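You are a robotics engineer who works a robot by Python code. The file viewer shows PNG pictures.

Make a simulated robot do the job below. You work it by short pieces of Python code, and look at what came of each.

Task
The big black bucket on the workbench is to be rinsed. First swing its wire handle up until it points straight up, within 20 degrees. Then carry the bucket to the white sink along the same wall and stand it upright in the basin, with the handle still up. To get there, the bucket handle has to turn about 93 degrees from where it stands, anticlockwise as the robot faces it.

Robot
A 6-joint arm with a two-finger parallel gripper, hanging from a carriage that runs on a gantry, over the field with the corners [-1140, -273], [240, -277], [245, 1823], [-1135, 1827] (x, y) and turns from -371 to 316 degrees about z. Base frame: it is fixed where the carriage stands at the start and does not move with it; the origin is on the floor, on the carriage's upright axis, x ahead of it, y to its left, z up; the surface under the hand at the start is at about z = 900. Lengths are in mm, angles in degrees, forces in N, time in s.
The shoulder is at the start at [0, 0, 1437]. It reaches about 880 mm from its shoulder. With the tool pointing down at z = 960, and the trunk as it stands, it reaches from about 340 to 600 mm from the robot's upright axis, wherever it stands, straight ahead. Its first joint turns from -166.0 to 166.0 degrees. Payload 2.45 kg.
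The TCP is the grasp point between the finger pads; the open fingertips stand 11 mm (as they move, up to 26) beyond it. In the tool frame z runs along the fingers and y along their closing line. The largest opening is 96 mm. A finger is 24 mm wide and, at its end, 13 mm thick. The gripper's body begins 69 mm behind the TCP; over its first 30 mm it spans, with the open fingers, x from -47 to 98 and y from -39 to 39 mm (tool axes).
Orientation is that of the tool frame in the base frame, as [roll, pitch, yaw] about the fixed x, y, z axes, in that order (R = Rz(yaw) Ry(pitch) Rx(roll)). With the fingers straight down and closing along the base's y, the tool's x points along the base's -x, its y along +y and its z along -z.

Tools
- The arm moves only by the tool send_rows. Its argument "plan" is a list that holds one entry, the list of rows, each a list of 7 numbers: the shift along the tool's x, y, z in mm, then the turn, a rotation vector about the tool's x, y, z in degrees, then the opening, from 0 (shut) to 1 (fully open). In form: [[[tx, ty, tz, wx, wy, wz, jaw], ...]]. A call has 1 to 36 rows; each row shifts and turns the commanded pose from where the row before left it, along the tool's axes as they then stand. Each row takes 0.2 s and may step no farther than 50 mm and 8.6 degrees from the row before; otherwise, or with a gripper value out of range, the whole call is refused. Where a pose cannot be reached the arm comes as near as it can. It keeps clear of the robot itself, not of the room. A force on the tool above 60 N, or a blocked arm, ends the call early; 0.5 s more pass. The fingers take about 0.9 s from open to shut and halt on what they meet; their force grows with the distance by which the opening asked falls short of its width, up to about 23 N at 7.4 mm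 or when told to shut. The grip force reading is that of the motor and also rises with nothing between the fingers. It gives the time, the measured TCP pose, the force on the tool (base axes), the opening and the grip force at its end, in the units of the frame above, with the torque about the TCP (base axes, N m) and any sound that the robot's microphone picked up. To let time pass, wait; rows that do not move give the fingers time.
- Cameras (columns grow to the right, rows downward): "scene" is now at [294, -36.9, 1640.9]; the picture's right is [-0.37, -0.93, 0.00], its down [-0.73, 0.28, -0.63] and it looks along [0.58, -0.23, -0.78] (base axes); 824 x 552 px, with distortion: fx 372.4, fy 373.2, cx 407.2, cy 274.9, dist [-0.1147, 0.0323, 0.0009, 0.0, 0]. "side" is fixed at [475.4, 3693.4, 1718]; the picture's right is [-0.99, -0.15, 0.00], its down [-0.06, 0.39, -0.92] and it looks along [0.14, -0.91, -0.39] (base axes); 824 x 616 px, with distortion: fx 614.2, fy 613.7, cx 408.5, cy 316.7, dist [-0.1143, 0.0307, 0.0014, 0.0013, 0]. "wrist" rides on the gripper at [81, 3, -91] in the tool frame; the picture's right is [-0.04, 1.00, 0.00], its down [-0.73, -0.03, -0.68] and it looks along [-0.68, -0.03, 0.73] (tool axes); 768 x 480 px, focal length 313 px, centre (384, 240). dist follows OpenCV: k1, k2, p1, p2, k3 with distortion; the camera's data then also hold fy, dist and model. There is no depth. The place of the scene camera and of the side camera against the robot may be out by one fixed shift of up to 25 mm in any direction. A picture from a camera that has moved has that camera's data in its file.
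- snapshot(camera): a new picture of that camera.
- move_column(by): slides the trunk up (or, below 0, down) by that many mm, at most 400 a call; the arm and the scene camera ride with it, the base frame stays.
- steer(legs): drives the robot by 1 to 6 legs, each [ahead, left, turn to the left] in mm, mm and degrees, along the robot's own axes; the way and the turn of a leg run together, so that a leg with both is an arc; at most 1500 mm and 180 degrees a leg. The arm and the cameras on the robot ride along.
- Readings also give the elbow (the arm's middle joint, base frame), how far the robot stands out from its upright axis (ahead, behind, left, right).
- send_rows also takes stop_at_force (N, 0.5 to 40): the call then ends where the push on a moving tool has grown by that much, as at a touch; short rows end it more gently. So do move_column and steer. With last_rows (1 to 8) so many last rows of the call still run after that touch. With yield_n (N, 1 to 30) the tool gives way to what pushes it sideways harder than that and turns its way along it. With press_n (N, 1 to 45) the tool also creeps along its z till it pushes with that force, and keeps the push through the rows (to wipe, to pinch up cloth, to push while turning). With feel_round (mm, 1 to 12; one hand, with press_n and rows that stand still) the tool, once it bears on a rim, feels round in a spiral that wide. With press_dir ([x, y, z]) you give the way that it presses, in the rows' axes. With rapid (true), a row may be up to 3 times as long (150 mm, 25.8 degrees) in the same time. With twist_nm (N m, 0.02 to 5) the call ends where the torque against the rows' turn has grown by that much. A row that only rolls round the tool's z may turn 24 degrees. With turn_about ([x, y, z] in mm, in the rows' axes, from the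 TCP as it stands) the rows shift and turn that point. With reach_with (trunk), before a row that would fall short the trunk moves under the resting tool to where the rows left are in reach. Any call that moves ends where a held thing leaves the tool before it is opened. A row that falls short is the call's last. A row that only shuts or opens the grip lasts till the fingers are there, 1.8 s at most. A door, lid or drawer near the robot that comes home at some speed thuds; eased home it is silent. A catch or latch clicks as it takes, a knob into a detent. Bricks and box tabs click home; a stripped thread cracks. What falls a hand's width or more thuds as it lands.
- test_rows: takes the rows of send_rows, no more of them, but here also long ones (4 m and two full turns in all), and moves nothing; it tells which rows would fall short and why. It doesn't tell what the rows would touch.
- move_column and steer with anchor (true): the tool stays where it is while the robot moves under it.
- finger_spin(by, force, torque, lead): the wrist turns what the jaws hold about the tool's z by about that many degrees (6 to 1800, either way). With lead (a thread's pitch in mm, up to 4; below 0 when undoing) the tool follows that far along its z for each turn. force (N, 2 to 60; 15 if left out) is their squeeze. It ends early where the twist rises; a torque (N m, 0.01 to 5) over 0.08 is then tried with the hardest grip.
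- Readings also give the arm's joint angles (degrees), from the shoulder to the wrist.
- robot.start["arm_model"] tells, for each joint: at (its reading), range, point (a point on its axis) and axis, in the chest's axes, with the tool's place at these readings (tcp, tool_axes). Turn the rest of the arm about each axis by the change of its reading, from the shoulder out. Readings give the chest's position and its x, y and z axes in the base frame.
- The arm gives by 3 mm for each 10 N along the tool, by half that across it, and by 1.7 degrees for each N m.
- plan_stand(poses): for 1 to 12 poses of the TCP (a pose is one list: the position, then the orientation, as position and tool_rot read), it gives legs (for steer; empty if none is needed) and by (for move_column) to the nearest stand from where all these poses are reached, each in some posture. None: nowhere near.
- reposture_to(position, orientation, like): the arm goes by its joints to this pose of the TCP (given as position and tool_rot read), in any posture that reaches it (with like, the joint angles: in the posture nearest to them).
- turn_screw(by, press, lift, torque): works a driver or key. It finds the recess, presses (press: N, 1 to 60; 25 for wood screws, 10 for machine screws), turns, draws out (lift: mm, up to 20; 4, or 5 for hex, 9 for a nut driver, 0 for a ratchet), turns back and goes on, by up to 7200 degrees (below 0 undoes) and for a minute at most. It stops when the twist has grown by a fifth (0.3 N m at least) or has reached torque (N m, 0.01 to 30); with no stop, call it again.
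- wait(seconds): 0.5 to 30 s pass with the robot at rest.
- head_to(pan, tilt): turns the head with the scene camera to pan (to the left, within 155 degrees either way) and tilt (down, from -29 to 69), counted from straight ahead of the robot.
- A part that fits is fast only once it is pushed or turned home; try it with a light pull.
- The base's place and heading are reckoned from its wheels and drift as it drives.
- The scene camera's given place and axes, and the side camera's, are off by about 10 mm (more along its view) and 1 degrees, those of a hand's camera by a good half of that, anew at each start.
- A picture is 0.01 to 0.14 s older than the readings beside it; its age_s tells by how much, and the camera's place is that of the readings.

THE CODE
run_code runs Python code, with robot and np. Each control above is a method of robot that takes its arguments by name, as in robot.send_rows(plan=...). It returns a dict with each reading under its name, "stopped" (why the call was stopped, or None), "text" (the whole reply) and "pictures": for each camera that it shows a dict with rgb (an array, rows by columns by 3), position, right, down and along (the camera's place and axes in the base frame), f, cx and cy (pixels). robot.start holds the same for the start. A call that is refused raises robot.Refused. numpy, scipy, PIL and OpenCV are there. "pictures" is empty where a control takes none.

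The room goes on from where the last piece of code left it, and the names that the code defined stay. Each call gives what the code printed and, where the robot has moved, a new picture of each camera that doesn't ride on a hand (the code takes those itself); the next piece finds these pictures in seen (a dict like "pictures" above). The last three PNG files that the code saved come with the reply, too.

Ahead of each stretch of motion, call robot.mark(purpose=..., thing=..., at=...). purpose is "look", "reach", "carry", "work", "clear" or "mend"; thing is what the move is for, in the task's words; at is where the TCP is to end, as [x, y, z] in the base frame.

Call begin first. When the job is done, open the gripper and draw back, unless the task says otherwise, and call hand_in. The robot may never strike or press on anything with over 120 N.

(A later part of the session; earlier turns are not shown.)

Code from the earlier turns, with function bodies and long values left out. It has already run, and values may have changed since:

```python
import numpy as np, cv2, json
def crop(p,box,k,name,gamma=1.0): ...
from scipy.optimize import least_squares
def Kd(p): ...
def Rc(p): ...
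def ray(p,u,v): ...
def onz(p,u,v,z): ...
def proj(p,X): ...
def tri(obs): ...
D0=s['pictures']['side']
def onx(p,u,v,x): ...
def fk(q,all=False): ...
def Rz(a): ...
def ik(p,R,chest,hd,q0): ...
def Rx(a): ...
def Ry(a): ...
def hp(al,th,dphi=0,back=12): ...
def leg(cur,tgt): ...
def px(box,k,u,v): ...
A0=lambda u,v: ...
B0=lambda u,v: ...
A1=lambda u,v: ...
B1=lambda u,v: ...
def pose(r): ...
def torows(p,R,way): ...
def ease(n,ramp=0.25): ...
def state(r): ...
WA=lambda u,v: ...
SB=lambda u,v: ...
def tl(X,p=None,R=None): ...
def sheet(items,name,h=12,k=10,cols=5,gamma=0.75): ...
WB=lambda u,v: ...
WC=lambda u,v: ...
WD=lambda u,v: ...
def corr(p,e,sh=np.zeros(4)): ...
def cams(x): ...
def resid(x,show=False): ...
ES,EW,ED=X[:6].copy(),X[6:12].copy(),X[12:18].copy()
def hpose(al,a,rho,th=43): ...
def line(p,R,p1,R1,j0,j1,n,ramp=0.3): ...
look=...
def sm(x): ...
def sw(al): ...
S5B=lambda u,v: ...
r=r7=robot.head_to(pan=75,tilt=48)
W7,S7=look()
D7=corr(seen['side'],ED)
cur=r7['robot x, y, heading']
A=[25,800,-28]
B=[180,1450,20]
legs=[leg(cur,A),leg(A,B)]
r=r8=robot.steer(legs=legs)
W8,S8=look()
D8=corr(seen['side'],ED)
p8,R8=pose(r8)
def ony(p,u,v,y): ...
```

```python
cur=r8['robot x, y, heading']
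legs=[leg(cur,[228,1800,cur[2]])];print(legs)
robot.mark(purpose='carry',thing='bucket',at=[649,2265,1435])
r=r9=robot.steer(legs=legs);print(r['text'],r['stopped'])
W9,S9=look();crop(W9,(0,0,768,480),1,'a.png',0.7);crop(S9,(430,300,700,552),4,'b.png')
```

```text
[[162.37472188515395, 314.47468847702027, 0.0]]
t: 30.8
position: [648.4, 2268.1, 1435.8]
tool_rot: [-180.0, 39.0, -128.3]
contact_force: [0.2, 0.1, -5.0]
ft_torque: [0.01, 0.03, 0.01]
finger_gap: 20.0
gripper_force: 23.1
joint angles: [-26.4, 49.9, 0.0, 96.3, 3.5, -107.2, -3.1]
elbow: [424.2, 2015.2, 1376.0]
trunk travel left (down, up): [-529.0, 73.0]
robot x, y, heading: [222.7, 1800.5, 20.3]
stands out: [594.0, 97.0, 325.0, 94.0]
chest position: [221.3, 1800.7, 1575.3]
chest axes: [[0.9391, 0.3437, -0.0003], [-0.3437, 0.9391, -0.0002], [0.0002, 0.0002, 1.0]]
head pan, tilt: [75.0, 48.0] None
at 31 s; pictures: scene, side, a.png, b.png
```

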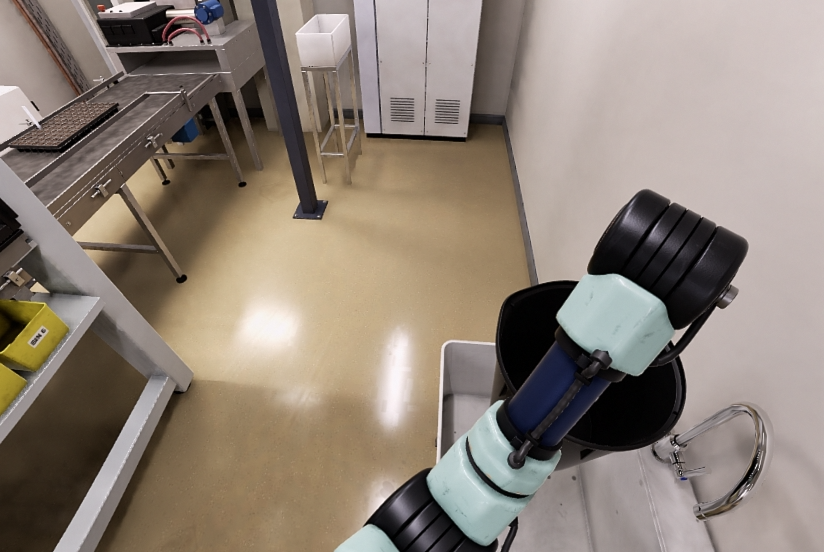

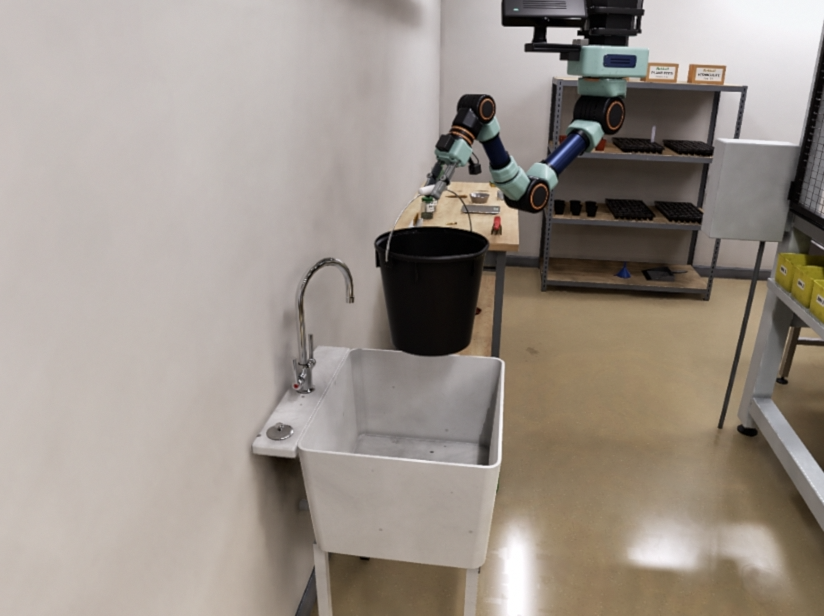

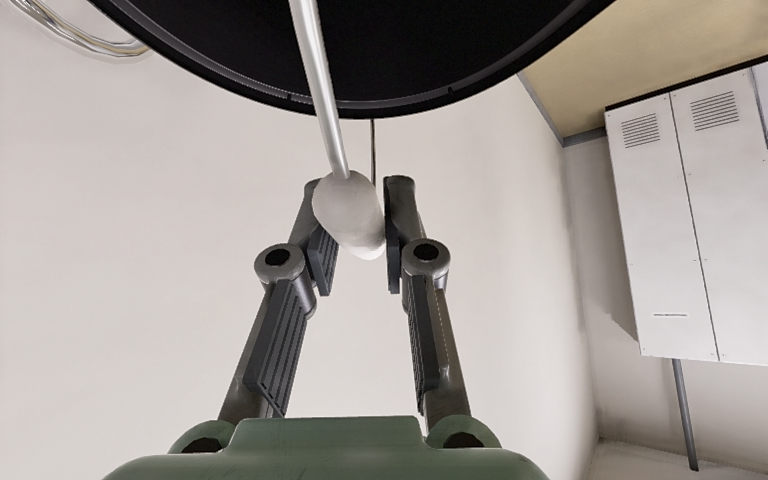

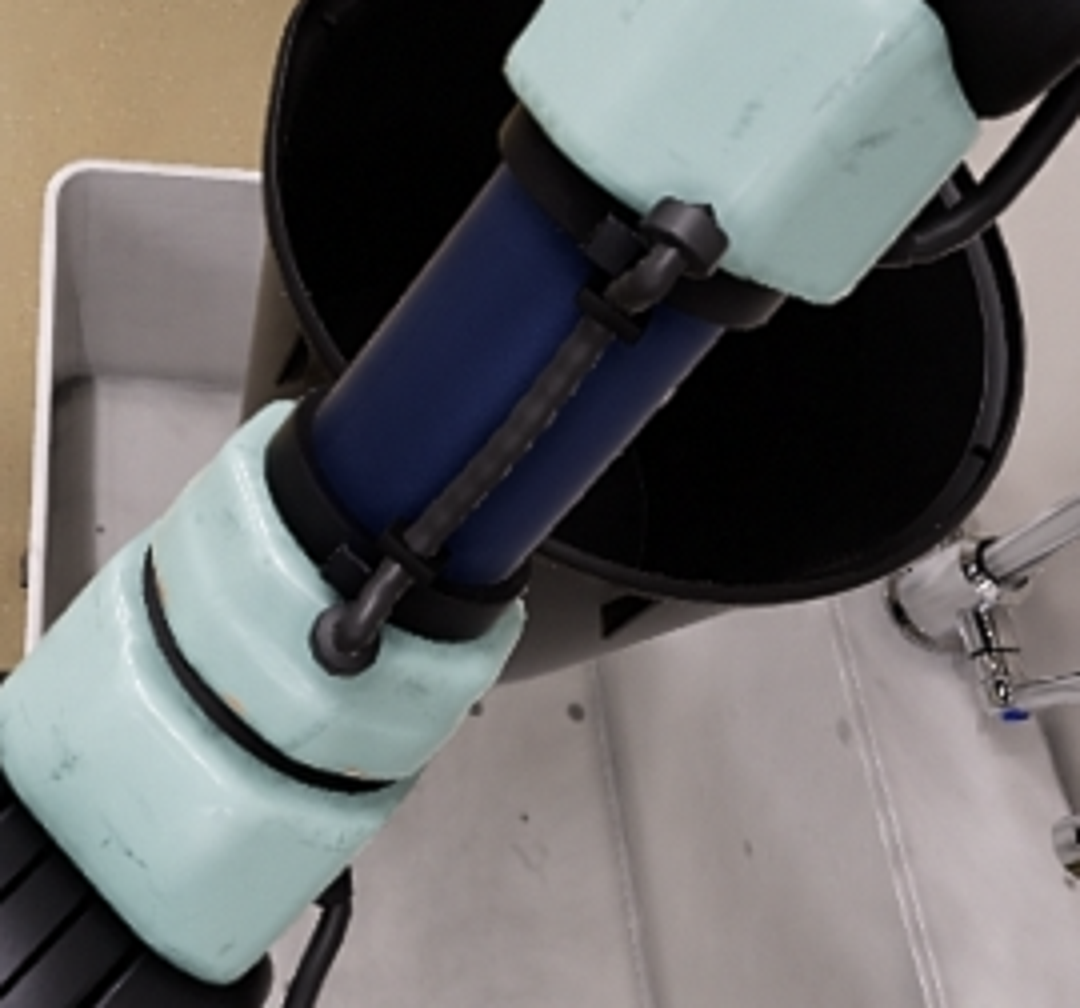

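```python
p9,R9=pose(r9);D9=corr(seen['side'],ED)
E8=lambda u,v:px((435,235),4,u,v);E9=lambda u,v:px((430,300),4,u,v)
print('spot',tri([(S8,*E8(130,421)),(S9,*E9(100,530))]))
print('floor corner',tri([(S8,*E8(124,306)),(S9,*E9(93,377))]))
print('rim corner',tri([(S8,*E8(100,82)),(S9,*E9(60,173))]))
print('spout',tri([(S9,698,513),(D9,350,301)]))
print('front',onz(S9,*E9(42,400),857),'back',onz(S9,*E9(880,830),857),'far',onz(S9,*E9(200,173),857))
print('floor front',onz(S9,*E9(93,480),560),'back',onz(S9,*E9(620,830),560),'far',onz(S9,*E9(170,381),560))
ch,hd,q=state(r9)
pl=np.array([662,2268,1020.])
way=line(p9,R9,pl,R9,0,0,16,.35)
for p,R,j in way[::3]:
    q,e=ik(p,R,ch,hd,q);print(p,q,round(e,1),ch+Rz(hd)@fk(q,True)[2][2])
for z in (980,960,940): print(z,ik([662,2268,z],R9,ch,hd,q))
rows=torows(p9,R9,way);print(robot.test_rows(plan=[rows])['text'])
```

```text
spot (array([ 493.26, 2385.19,  556.44]), [array([0.2, 0. ]), array([-0.3, -0. ])])
floor corner (array([ 485.09, 2511.29,  568.8 ]), [array([-0.1, -0. ]), array([0.2, 0. ])])
rim corner (array([ 433.52, 2533.24,  861.03]), [array([0.3, 0. ]), array([-0.3, -0.1])])
spout (array([ 891.27, 2100.95, 1059.37]), [array([ 5.1, -0.1]), array([2.2, 1.5])])
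front [ 428.82 2364.71  857.  ] back [ 911.87 2142.48  857.  ] far [ 535.03 2544.1   857.  ]
floor front [ 487.25 2424.82  560.  ] back [ 882.27 2187.9   560.  ] far [ 551.57 2517.04  560.  ]
[ 648.56 2268.1  1430.94] [ -26.1    49.43   96.22    3.47 -106.74   -3.12] 0.0 [ 423.08 2012.55 1372.74]
[ 650.7  2268.08 1365.37] [-25.92  42.1   95.66   3.48 -98.87  -3.72] 0.0 [ 404.2  1991.51 1337.04]
[ 654.06 2268.06 1262.68] [-25.64  33.1   90.16   3.63 -84.42  -4.83] 0.0 [ 376.96 1961.51 1298.64]
[ 657.48 2268.03 1158.34] [-25.36  28.02  78.35   4.11 -67.57  -6.27] 0.0 [ 360.   1942.57 1279.9 ]
[ 660.64 2268.01 1061.51] [-25.1   28.34  59.61   5.23 -49.24  -8.33] 0.0 [ 361.82 1943.13 1281.03]
[ 662. 2268. 1020.] [-24.99  31.02  47.05   6.36 -39.42  -9.91] 0.0 [ 371.63 1952.49 1290.72]
980 (array([-24.99,  38.01,  25.86,   9.45, -25.35, -13.55]), np.float64(2.355125183448778e-13))
960 (array([-25.02,  42.71,  12.72,  13.67, -16.86, -18.06]), np.float64(8.6379819624856))
940 (array([-25.07,  41.38,  12.72,  14.46, -15.31, -18.86]), np.float64(21.94282887061569))
rows 16 max step 34.8 0.0
every row is in reach
at 31 s; pictures: scene, side
```

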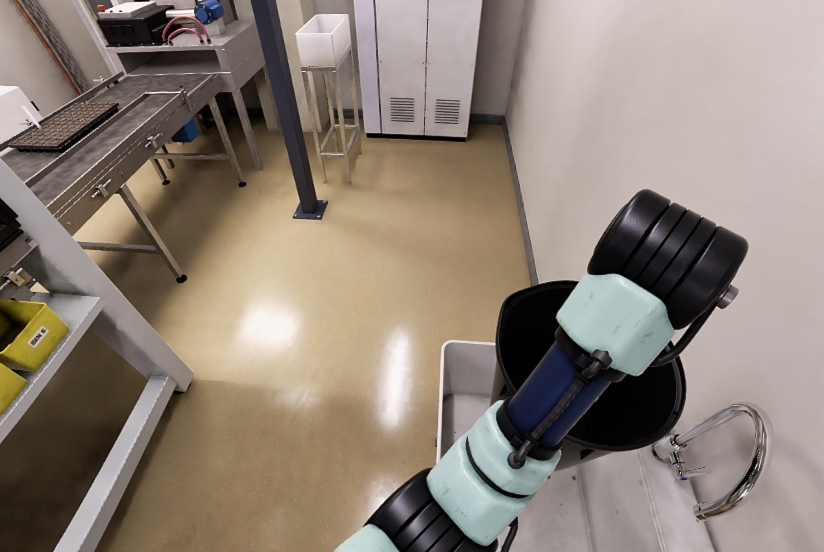

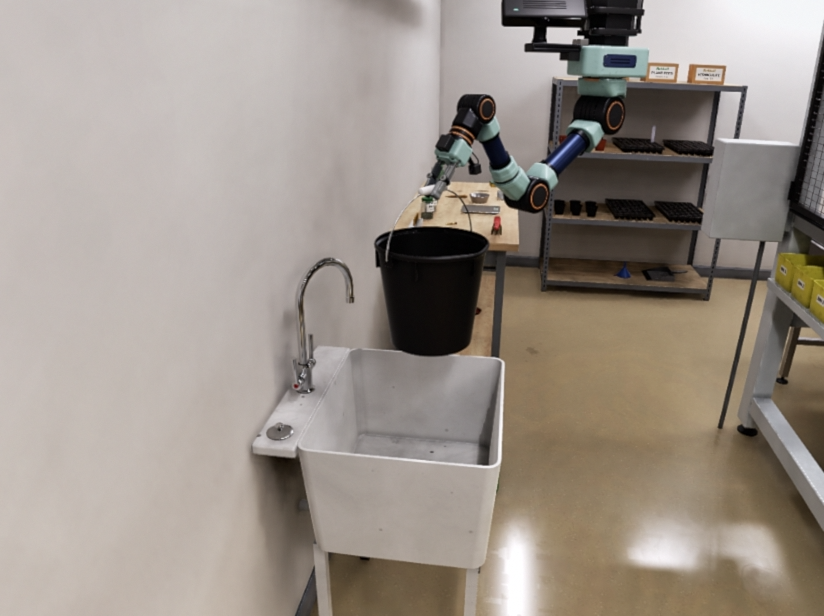

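```python
robot.mark(purpose='carry',thing='bucket',at=[668,2266,955])
r=robot.move_column(by=-200);print(r['position'],r['contact_force'],r['stopped'])
if not r['stopped']:
    p,R=pose(r);pl=np.array([668,2266,985.])
    rows=torows(p,R,line(p,R,pl,R,0,0,11,.4))
    t=robot.test_rows(plan=[rows])['text'];print(t)
    if 'every row' in t:
        r=r10=robot.send_rows(plan=[rows]);print(r['text'],r['stopped'])
W10,S10=look();crop(W10,(0,0,768,480),1,'a.png',0.7)
```

```text
[646.7, 2268.2, 1235.6] [0.1, 0.9, -4.2] None
rows 11 max step 32.1 0.0
every row is in reach
t: 36.5
position: [668.8, 2267.2, 983.9]
tool_rot: [179.9, 39.0, -128.4]
contact_force: [0.0, 0.0, -3.9]
ft_torque: [0.03, 0.03, -0.01]
finger_gap: 19.7
gripper_force: 23.1
joint angles: [-24.5, 30.0, 0.0, 80.1, 4.8, -71.3, -7.0]
elbow: [370.8, 1950.0, 1085.8]
joints allow a turn about the tool's z of: [180.0, -160.0]
trunk travel left (down, up): [-329.0, 273.0]
robot x, y, heading: [222.7, 1801.0, 20.3]
stands out: [613.0, 94.0, 316.0, 94.0]
chest position: [220.8, 1801.7, 1375.5]
chest axes: [[0.9391, 0.3437, -0.0002], [-0.3437, 0.9391, -0.0001], [0.0001, 0.0002, 1.0]]
head pan, tilt: [75.0, 48.0] None
at 37 s; pictures: scene, side, a.png
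```

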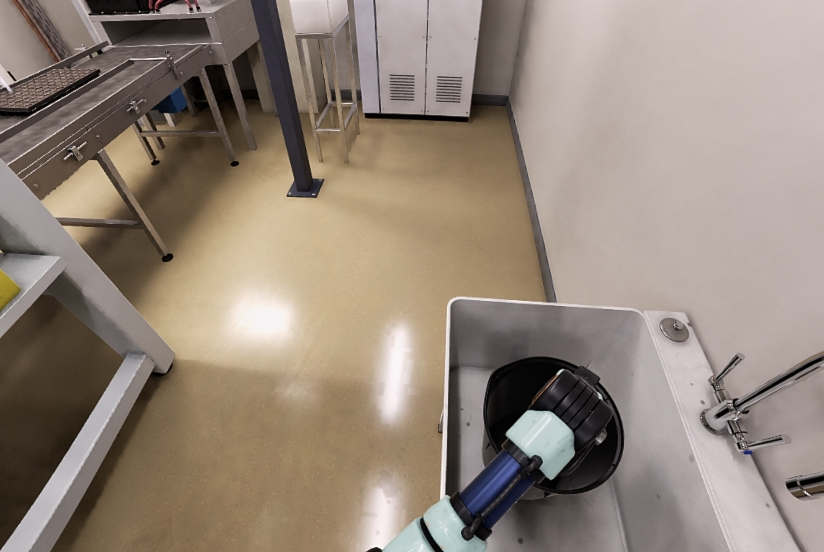

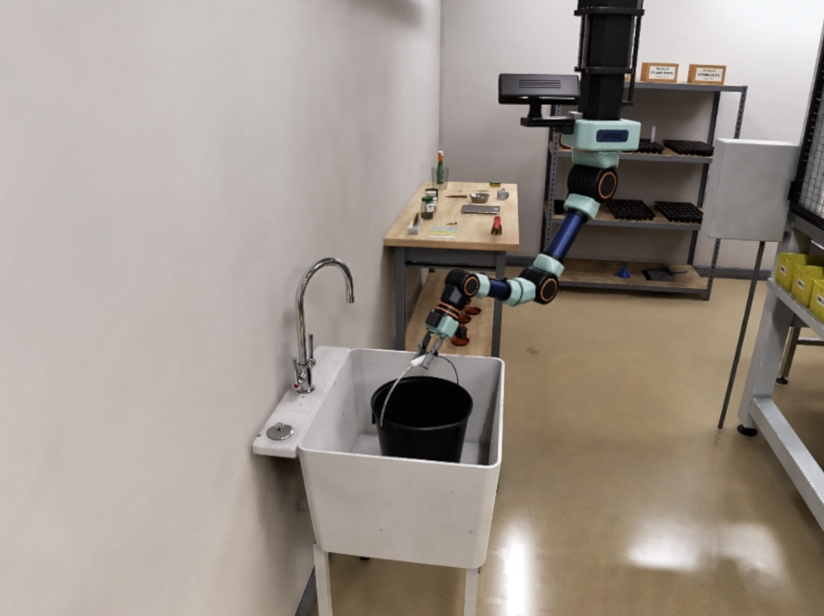

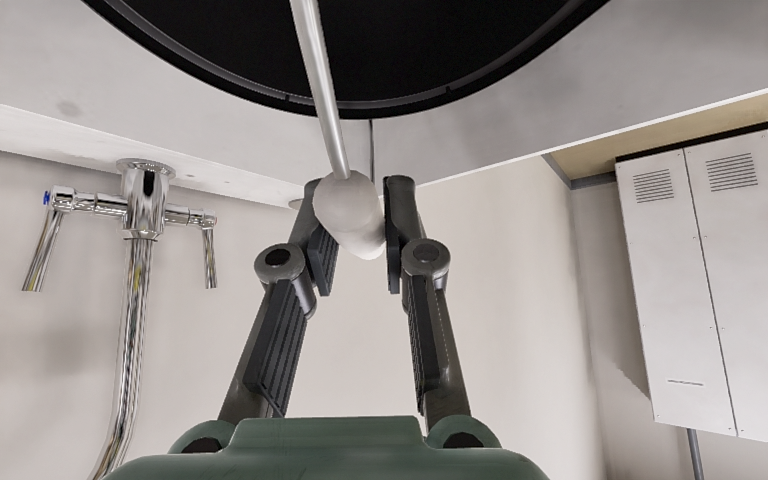

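```python
p,R=pose(r10)
rows=torows(p,R,[(p-[0,0,2.5*i],R,0) for i in range(1,25)])
robot.mark(purpose='carry',thing='bucket',at=[668,2267,955])
r=r11=robot.send_rows(plan=[rows],stop_at_force=4);print(r['text'],r['stopped'])
W11,S11=look();crop(W11,(0,0,768,480),1,'a.png',0.7)
crop(robot.snapshot(camera='side')['pictures']['side'],(330,290,530,490),4,'b.png',0.7)
```

```text
rows 24 max step 2.5 0.0
t: 40.6
position: [667.8, 2264.9, 946.4]
tool_rot: [179.9, 39.0, -128.4]
contact_force: [0.4, -0.5, -2.2]
ft_torque: [-0.04, -0.01, -0.01]
finger_gap: 19.7
gripper_force: 22.7
joint angles: [-24.4, 28.6, 0.0, 75.0, 5.0, -64.9, -7.7]
elbow: [362.1, 1941.8, 1083.7]
joints allow a turn about the tool's z of: [180.0, -160.0]
trunk travel left (down, up): [-329.0, 273.0]
robot x, y, heading: [222.7, 1801.0, 20.3]
stands out: [612.0, 94.0, 315.0, 94.0]
chest position: [220.7, 1801.6, 1375.4]
chest axes: [[0.9391, 0.3437, -0.0002], [-0.3437, 0.9391, -0.0001], [0.0002, 0.0002, 1.0]]
head pan, tilt: [75.0, 48.0]
stopped in row 18: the force on the tool changed by as much as was asked; the commanded pose now lies on the row's line, as far along as the tool got stopped in row 18: the force on the tool changed by as much as was asked; the commanded pose now lies on the row's line, as far along as the tool got
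at 41 s; pictures: scene, side, a.png, b.png
```

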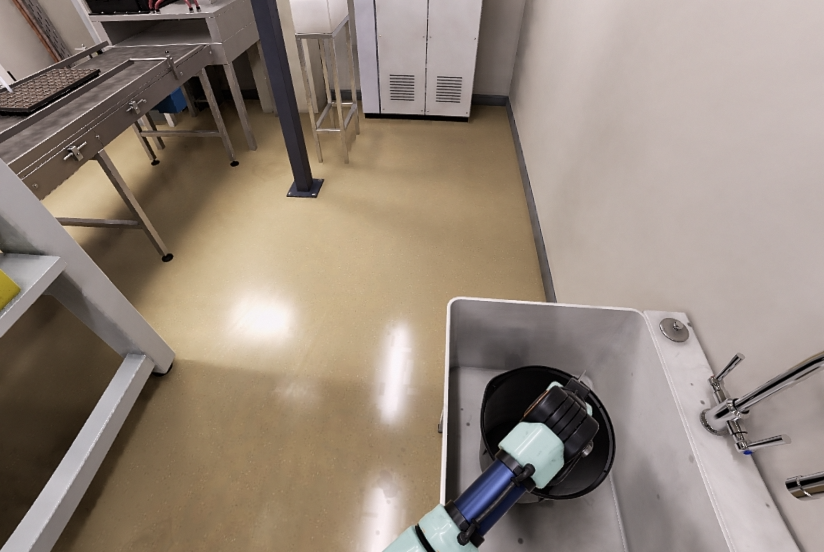

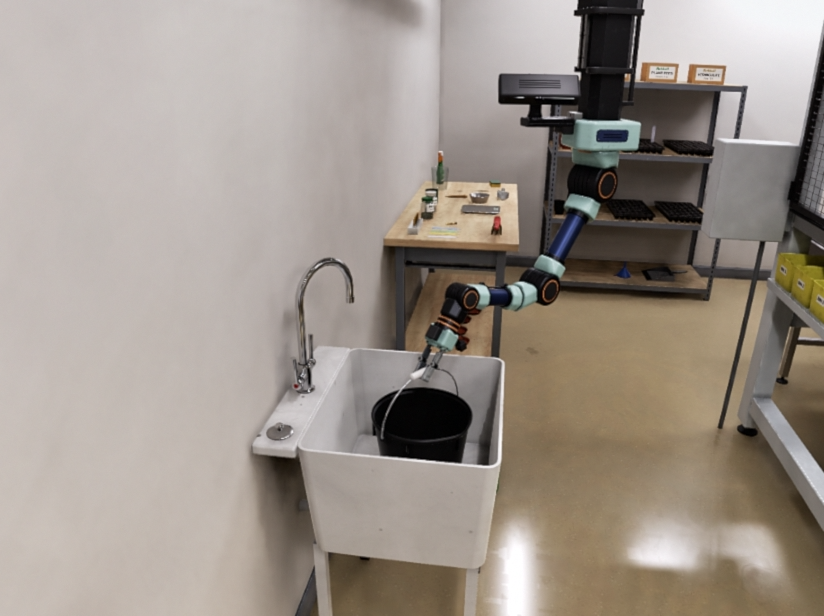

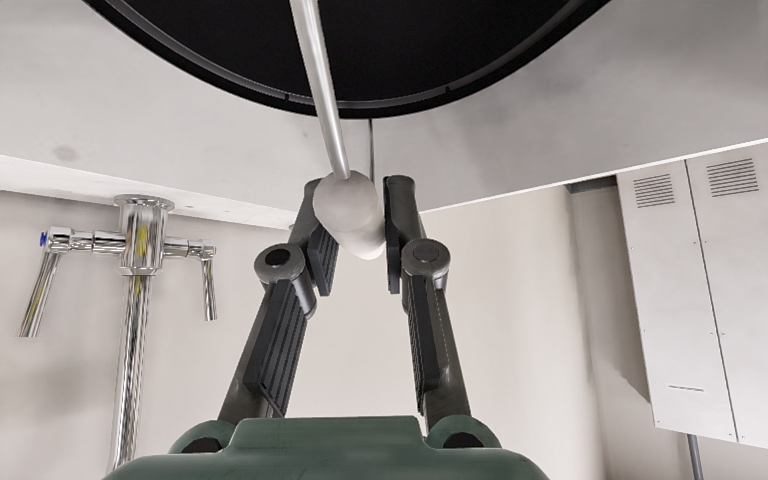

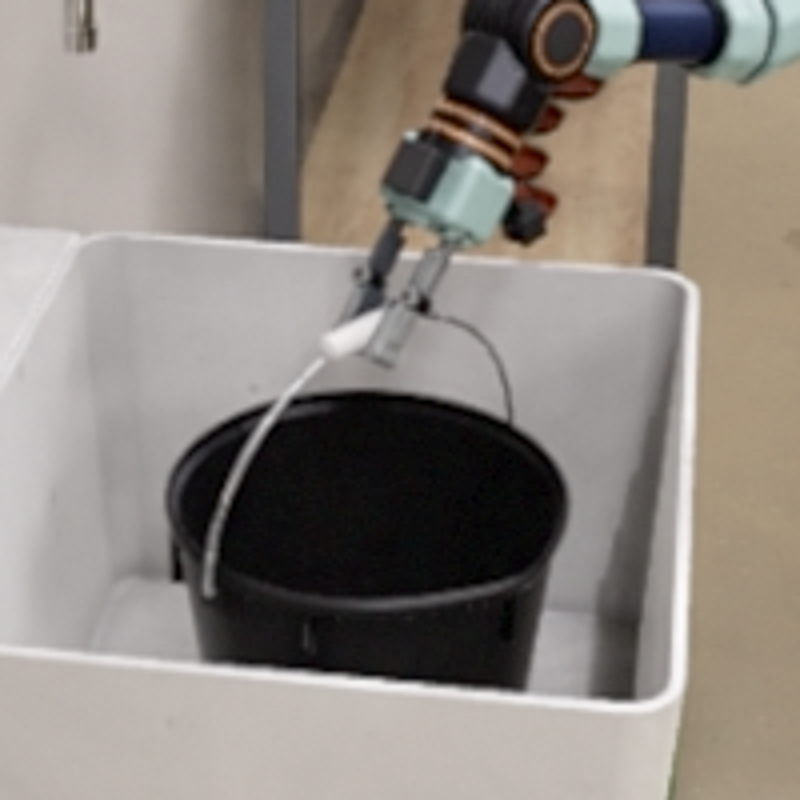

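```python
p,R=pose(r11);pd=p-[0,0,1.2]
rows=torows(p,R,[(pd,R,0),(pd,R,0.65)])
robot.mark(purpose='clear',thing='bucket handle',at=[float(x) for x in pd])
r=r12=robot.send_rows(plan=[rows]);print(r['text'],r['stopped'])
W12,S12=look();crop(W12,(0,0,768,480),1,'a.png',0.7)
```

```text
rows 2 max step 1.2 0.0
t: 41.5
position: [668.6, 2266.0, 943.9]
tool_rot: [-180.0, 39.1, -128.3]
contact_force: [0.5, -0.5, -0.4]
ft_torque: [0.01, -0.04, -0.01]
finger_gap: 61.9
gripper_force: 0.0
joint angles: [-24.5, 28.6, 0.0, 74.6, 5.0, -64.5, -7.7]
elbow: [362.1, 1941.8, 1083.7]
joints allow a turn about the tool's z of: [180.0, -160.0]
trunk travel left (down, up): [-329.0, 273.0]
robot x, y, heading: [222.7, 1801.0, 20.3]
stands out: [622.0, 94.0, 332.0, 94.0]
chest position: [220.9, 1801.8, 1375.5]
chest axes: [[0.9391, 0.3437, 0.0], [-0.3437, 0.9391, 0.0], [0.0, 0.0, 1.0]]
head pan, tilt: [75.0, 48.0] None
at 42 s; pictures: scene, side, a.png
```

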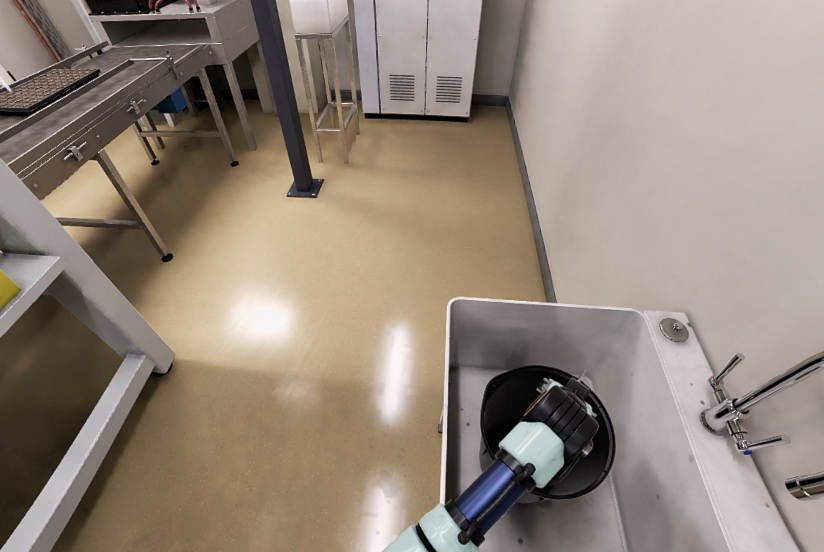

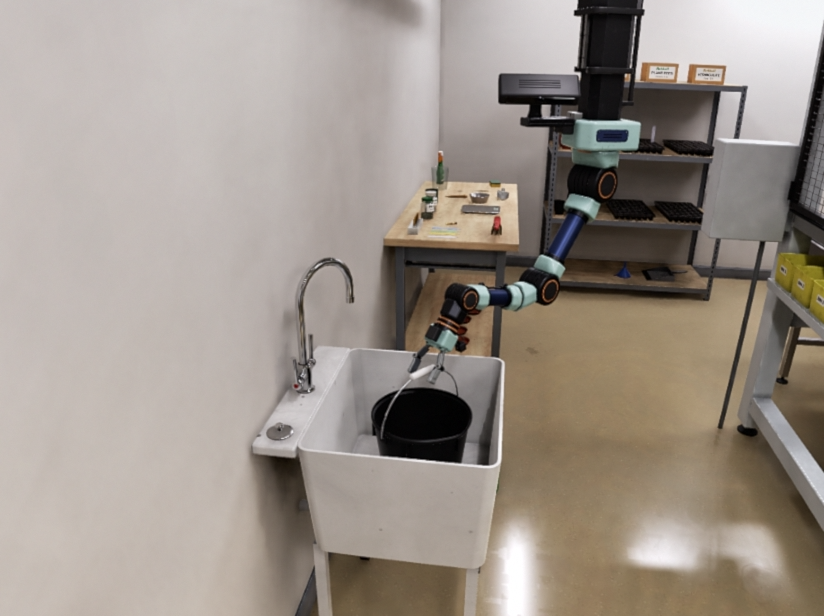

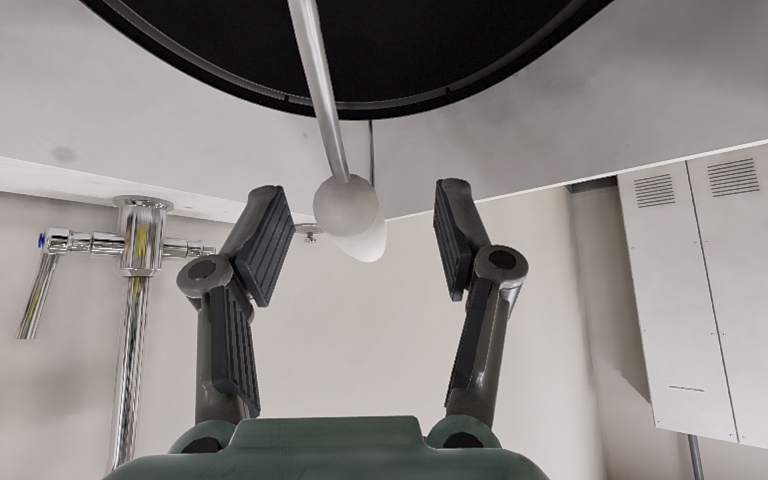

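```python
p,R=pose(r12);pb=p-R[:,2]*190
rows=torows(p,R,line(p,R,pb,R,.65,1,9,.45))
t=robot.test_rows(plan=[rows])['text'];print(t)
if 'every row' in t:
    robot.mark(purpose='clear',thing='bucket',at=[float(x) for x in pb])
    r=r13=robot.send_rows(plan=[rows]);print(r['text'],r['stopped'])
    W13,S13=look();D13=corr(robot.snapshot(camera='side')['pictures']['side'],ED)
    crop(W13,(0,0,768,480),1,'a.png',0.7);crop(D13,(330,290,530,490),4,'b.png',0.7);crop(S13,(450,340,650,530),5,'c.png',0.6)
```

```text
rows 9 max step 31.2 0.0
every row is in reach
t: 43.7
position: [594.5, 2171.9, 1091.1]
tool_rot: [179.7, 39.3, -128.7]
contact_force: [0.3, -0.1, 0.5]
ft_torque: [0.01, 0.02, -0.01]
finger_gap: 95.4
gripper_force: 0.1
joint angles: [-22.2, 21.0, 0.0, 118.1, 6.1, -100.3, -5.9]
elbow: [337.8, 1911.5, 1059.2]
joints allow a turn about the tool's z of: [170.0, -160.0]
trunk travel left (down, up): [-329.0, 273.0]
robot x, y, heading: [222.7, 1801.0, 20.3]
stands out: [523.0, 94.0, 280.0, 94.0]
chest position: [220.9, 1801.8, 1375.5]
chest axes: [[0.9391, 0.3437, 0.0], [-0.3437, 0.9391, 0.0], [0.0, 0.0, 1.0]]
head pan, tilt: [75.0, 48.0] None
at 44 s; pictures: scene, side, a.png, b.png, c.png
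```

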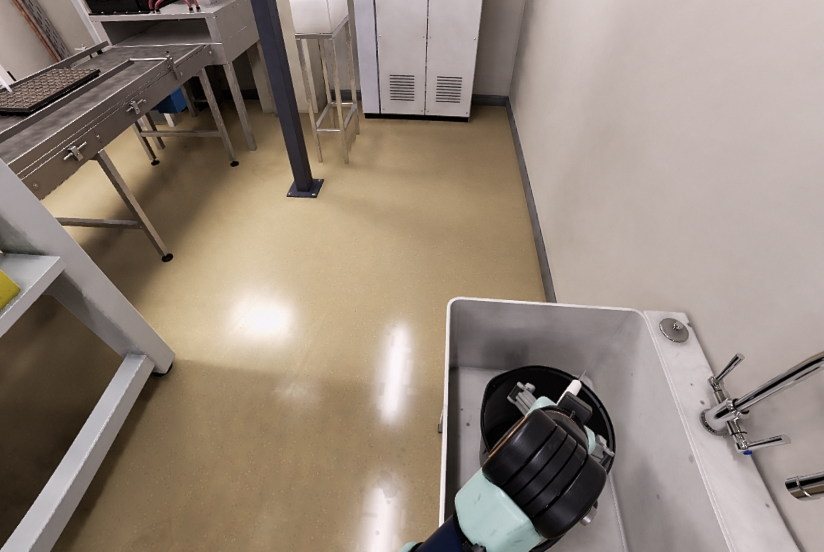

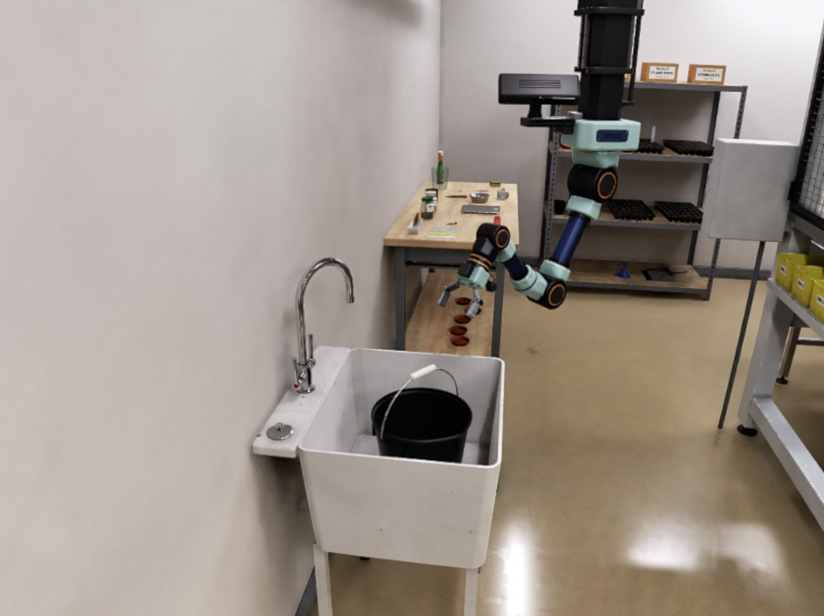

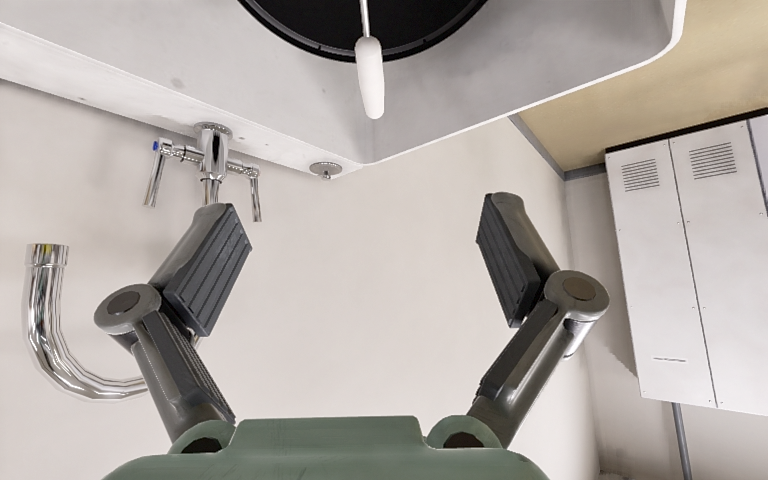

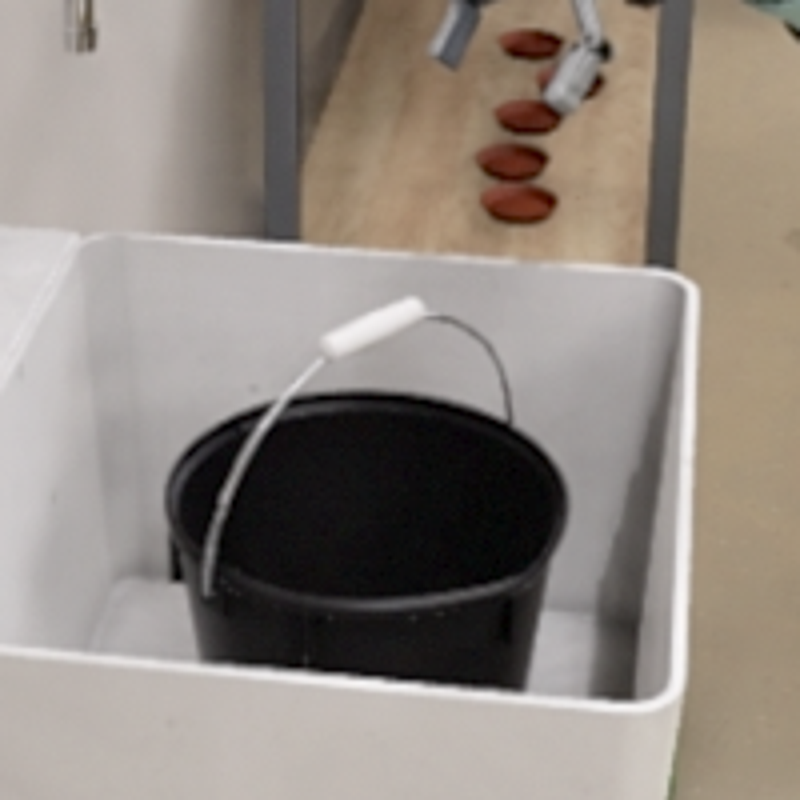

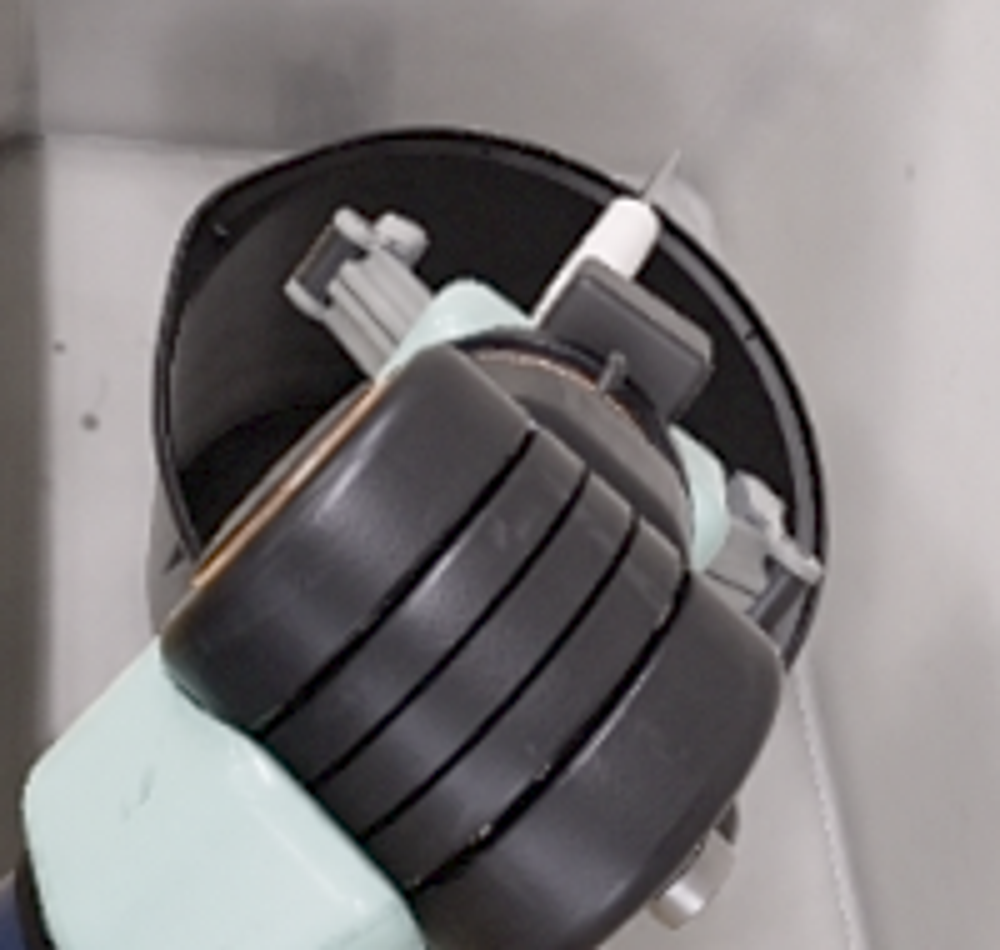

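```python
DD=lambda u,v:px((330,290),4,u,v)
zs=946;zr=zs-131
P=np.array([onz(D13,*DD(u,v),zr) for u,v in[(166,500),(185,452),(240,412),(360,392),(470,410),(545,452),(569,505),(540,565),(450,603),(330,612),(250,592),(185,548)]])
f=least_squares(lambda c:np.hypot(P[:,0]-c[0],P[:,1]-c[1])-c[2],[670,2266,140]);print('rim',f.x,f.fun)
a=onz(D13,*DD(328,348),zs);b=onz(D13,*DD(418,306),zs);m=(a+b)/2;d=(a-b)[:2]/np.linalg.norm((a-b)[:2])
off=np.array([-d[1],d[0]])@(m[:2]-f.x[:2]);print('sleeve',m,'sideways',off,'angle',np.degrees(np.arcsin(off/147)))
im=np.hstack([D0['rgb'][140:260,375:530],D13['rgb'][140:260,375:530]]);crop(im,(0,0,310,120),5,'a.png')
```

```text
rim [ 665.86 2271.86  139.09] [-2.42 -0.79  3.71  1.13 -1.62 -1.   -1.22  1.96 -0.44  1.91  0.37 -1.59]
sleeve [ 661.65 2273.26  946.  ] sideways 4.193692096621114 angle 1.6347854612697081
at 44 s; pictures: a.png
```

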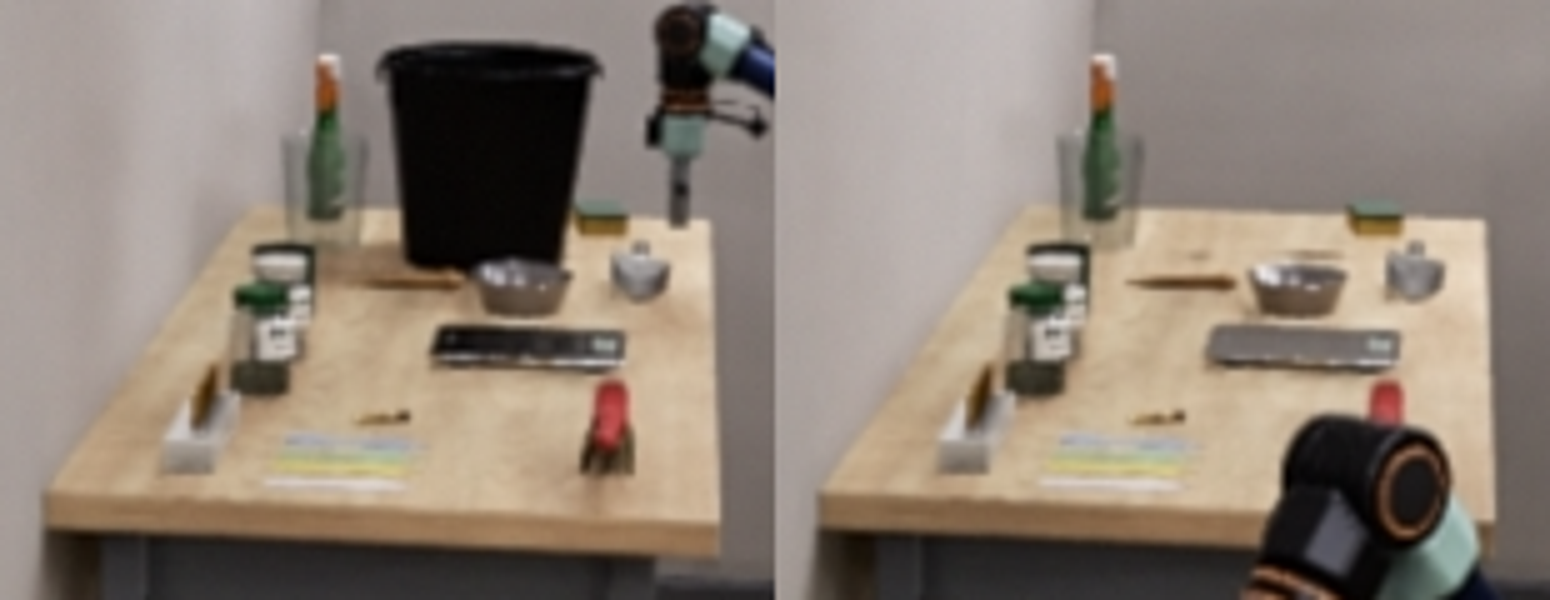

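Request:
hand_in()

```text
Handed in.
```

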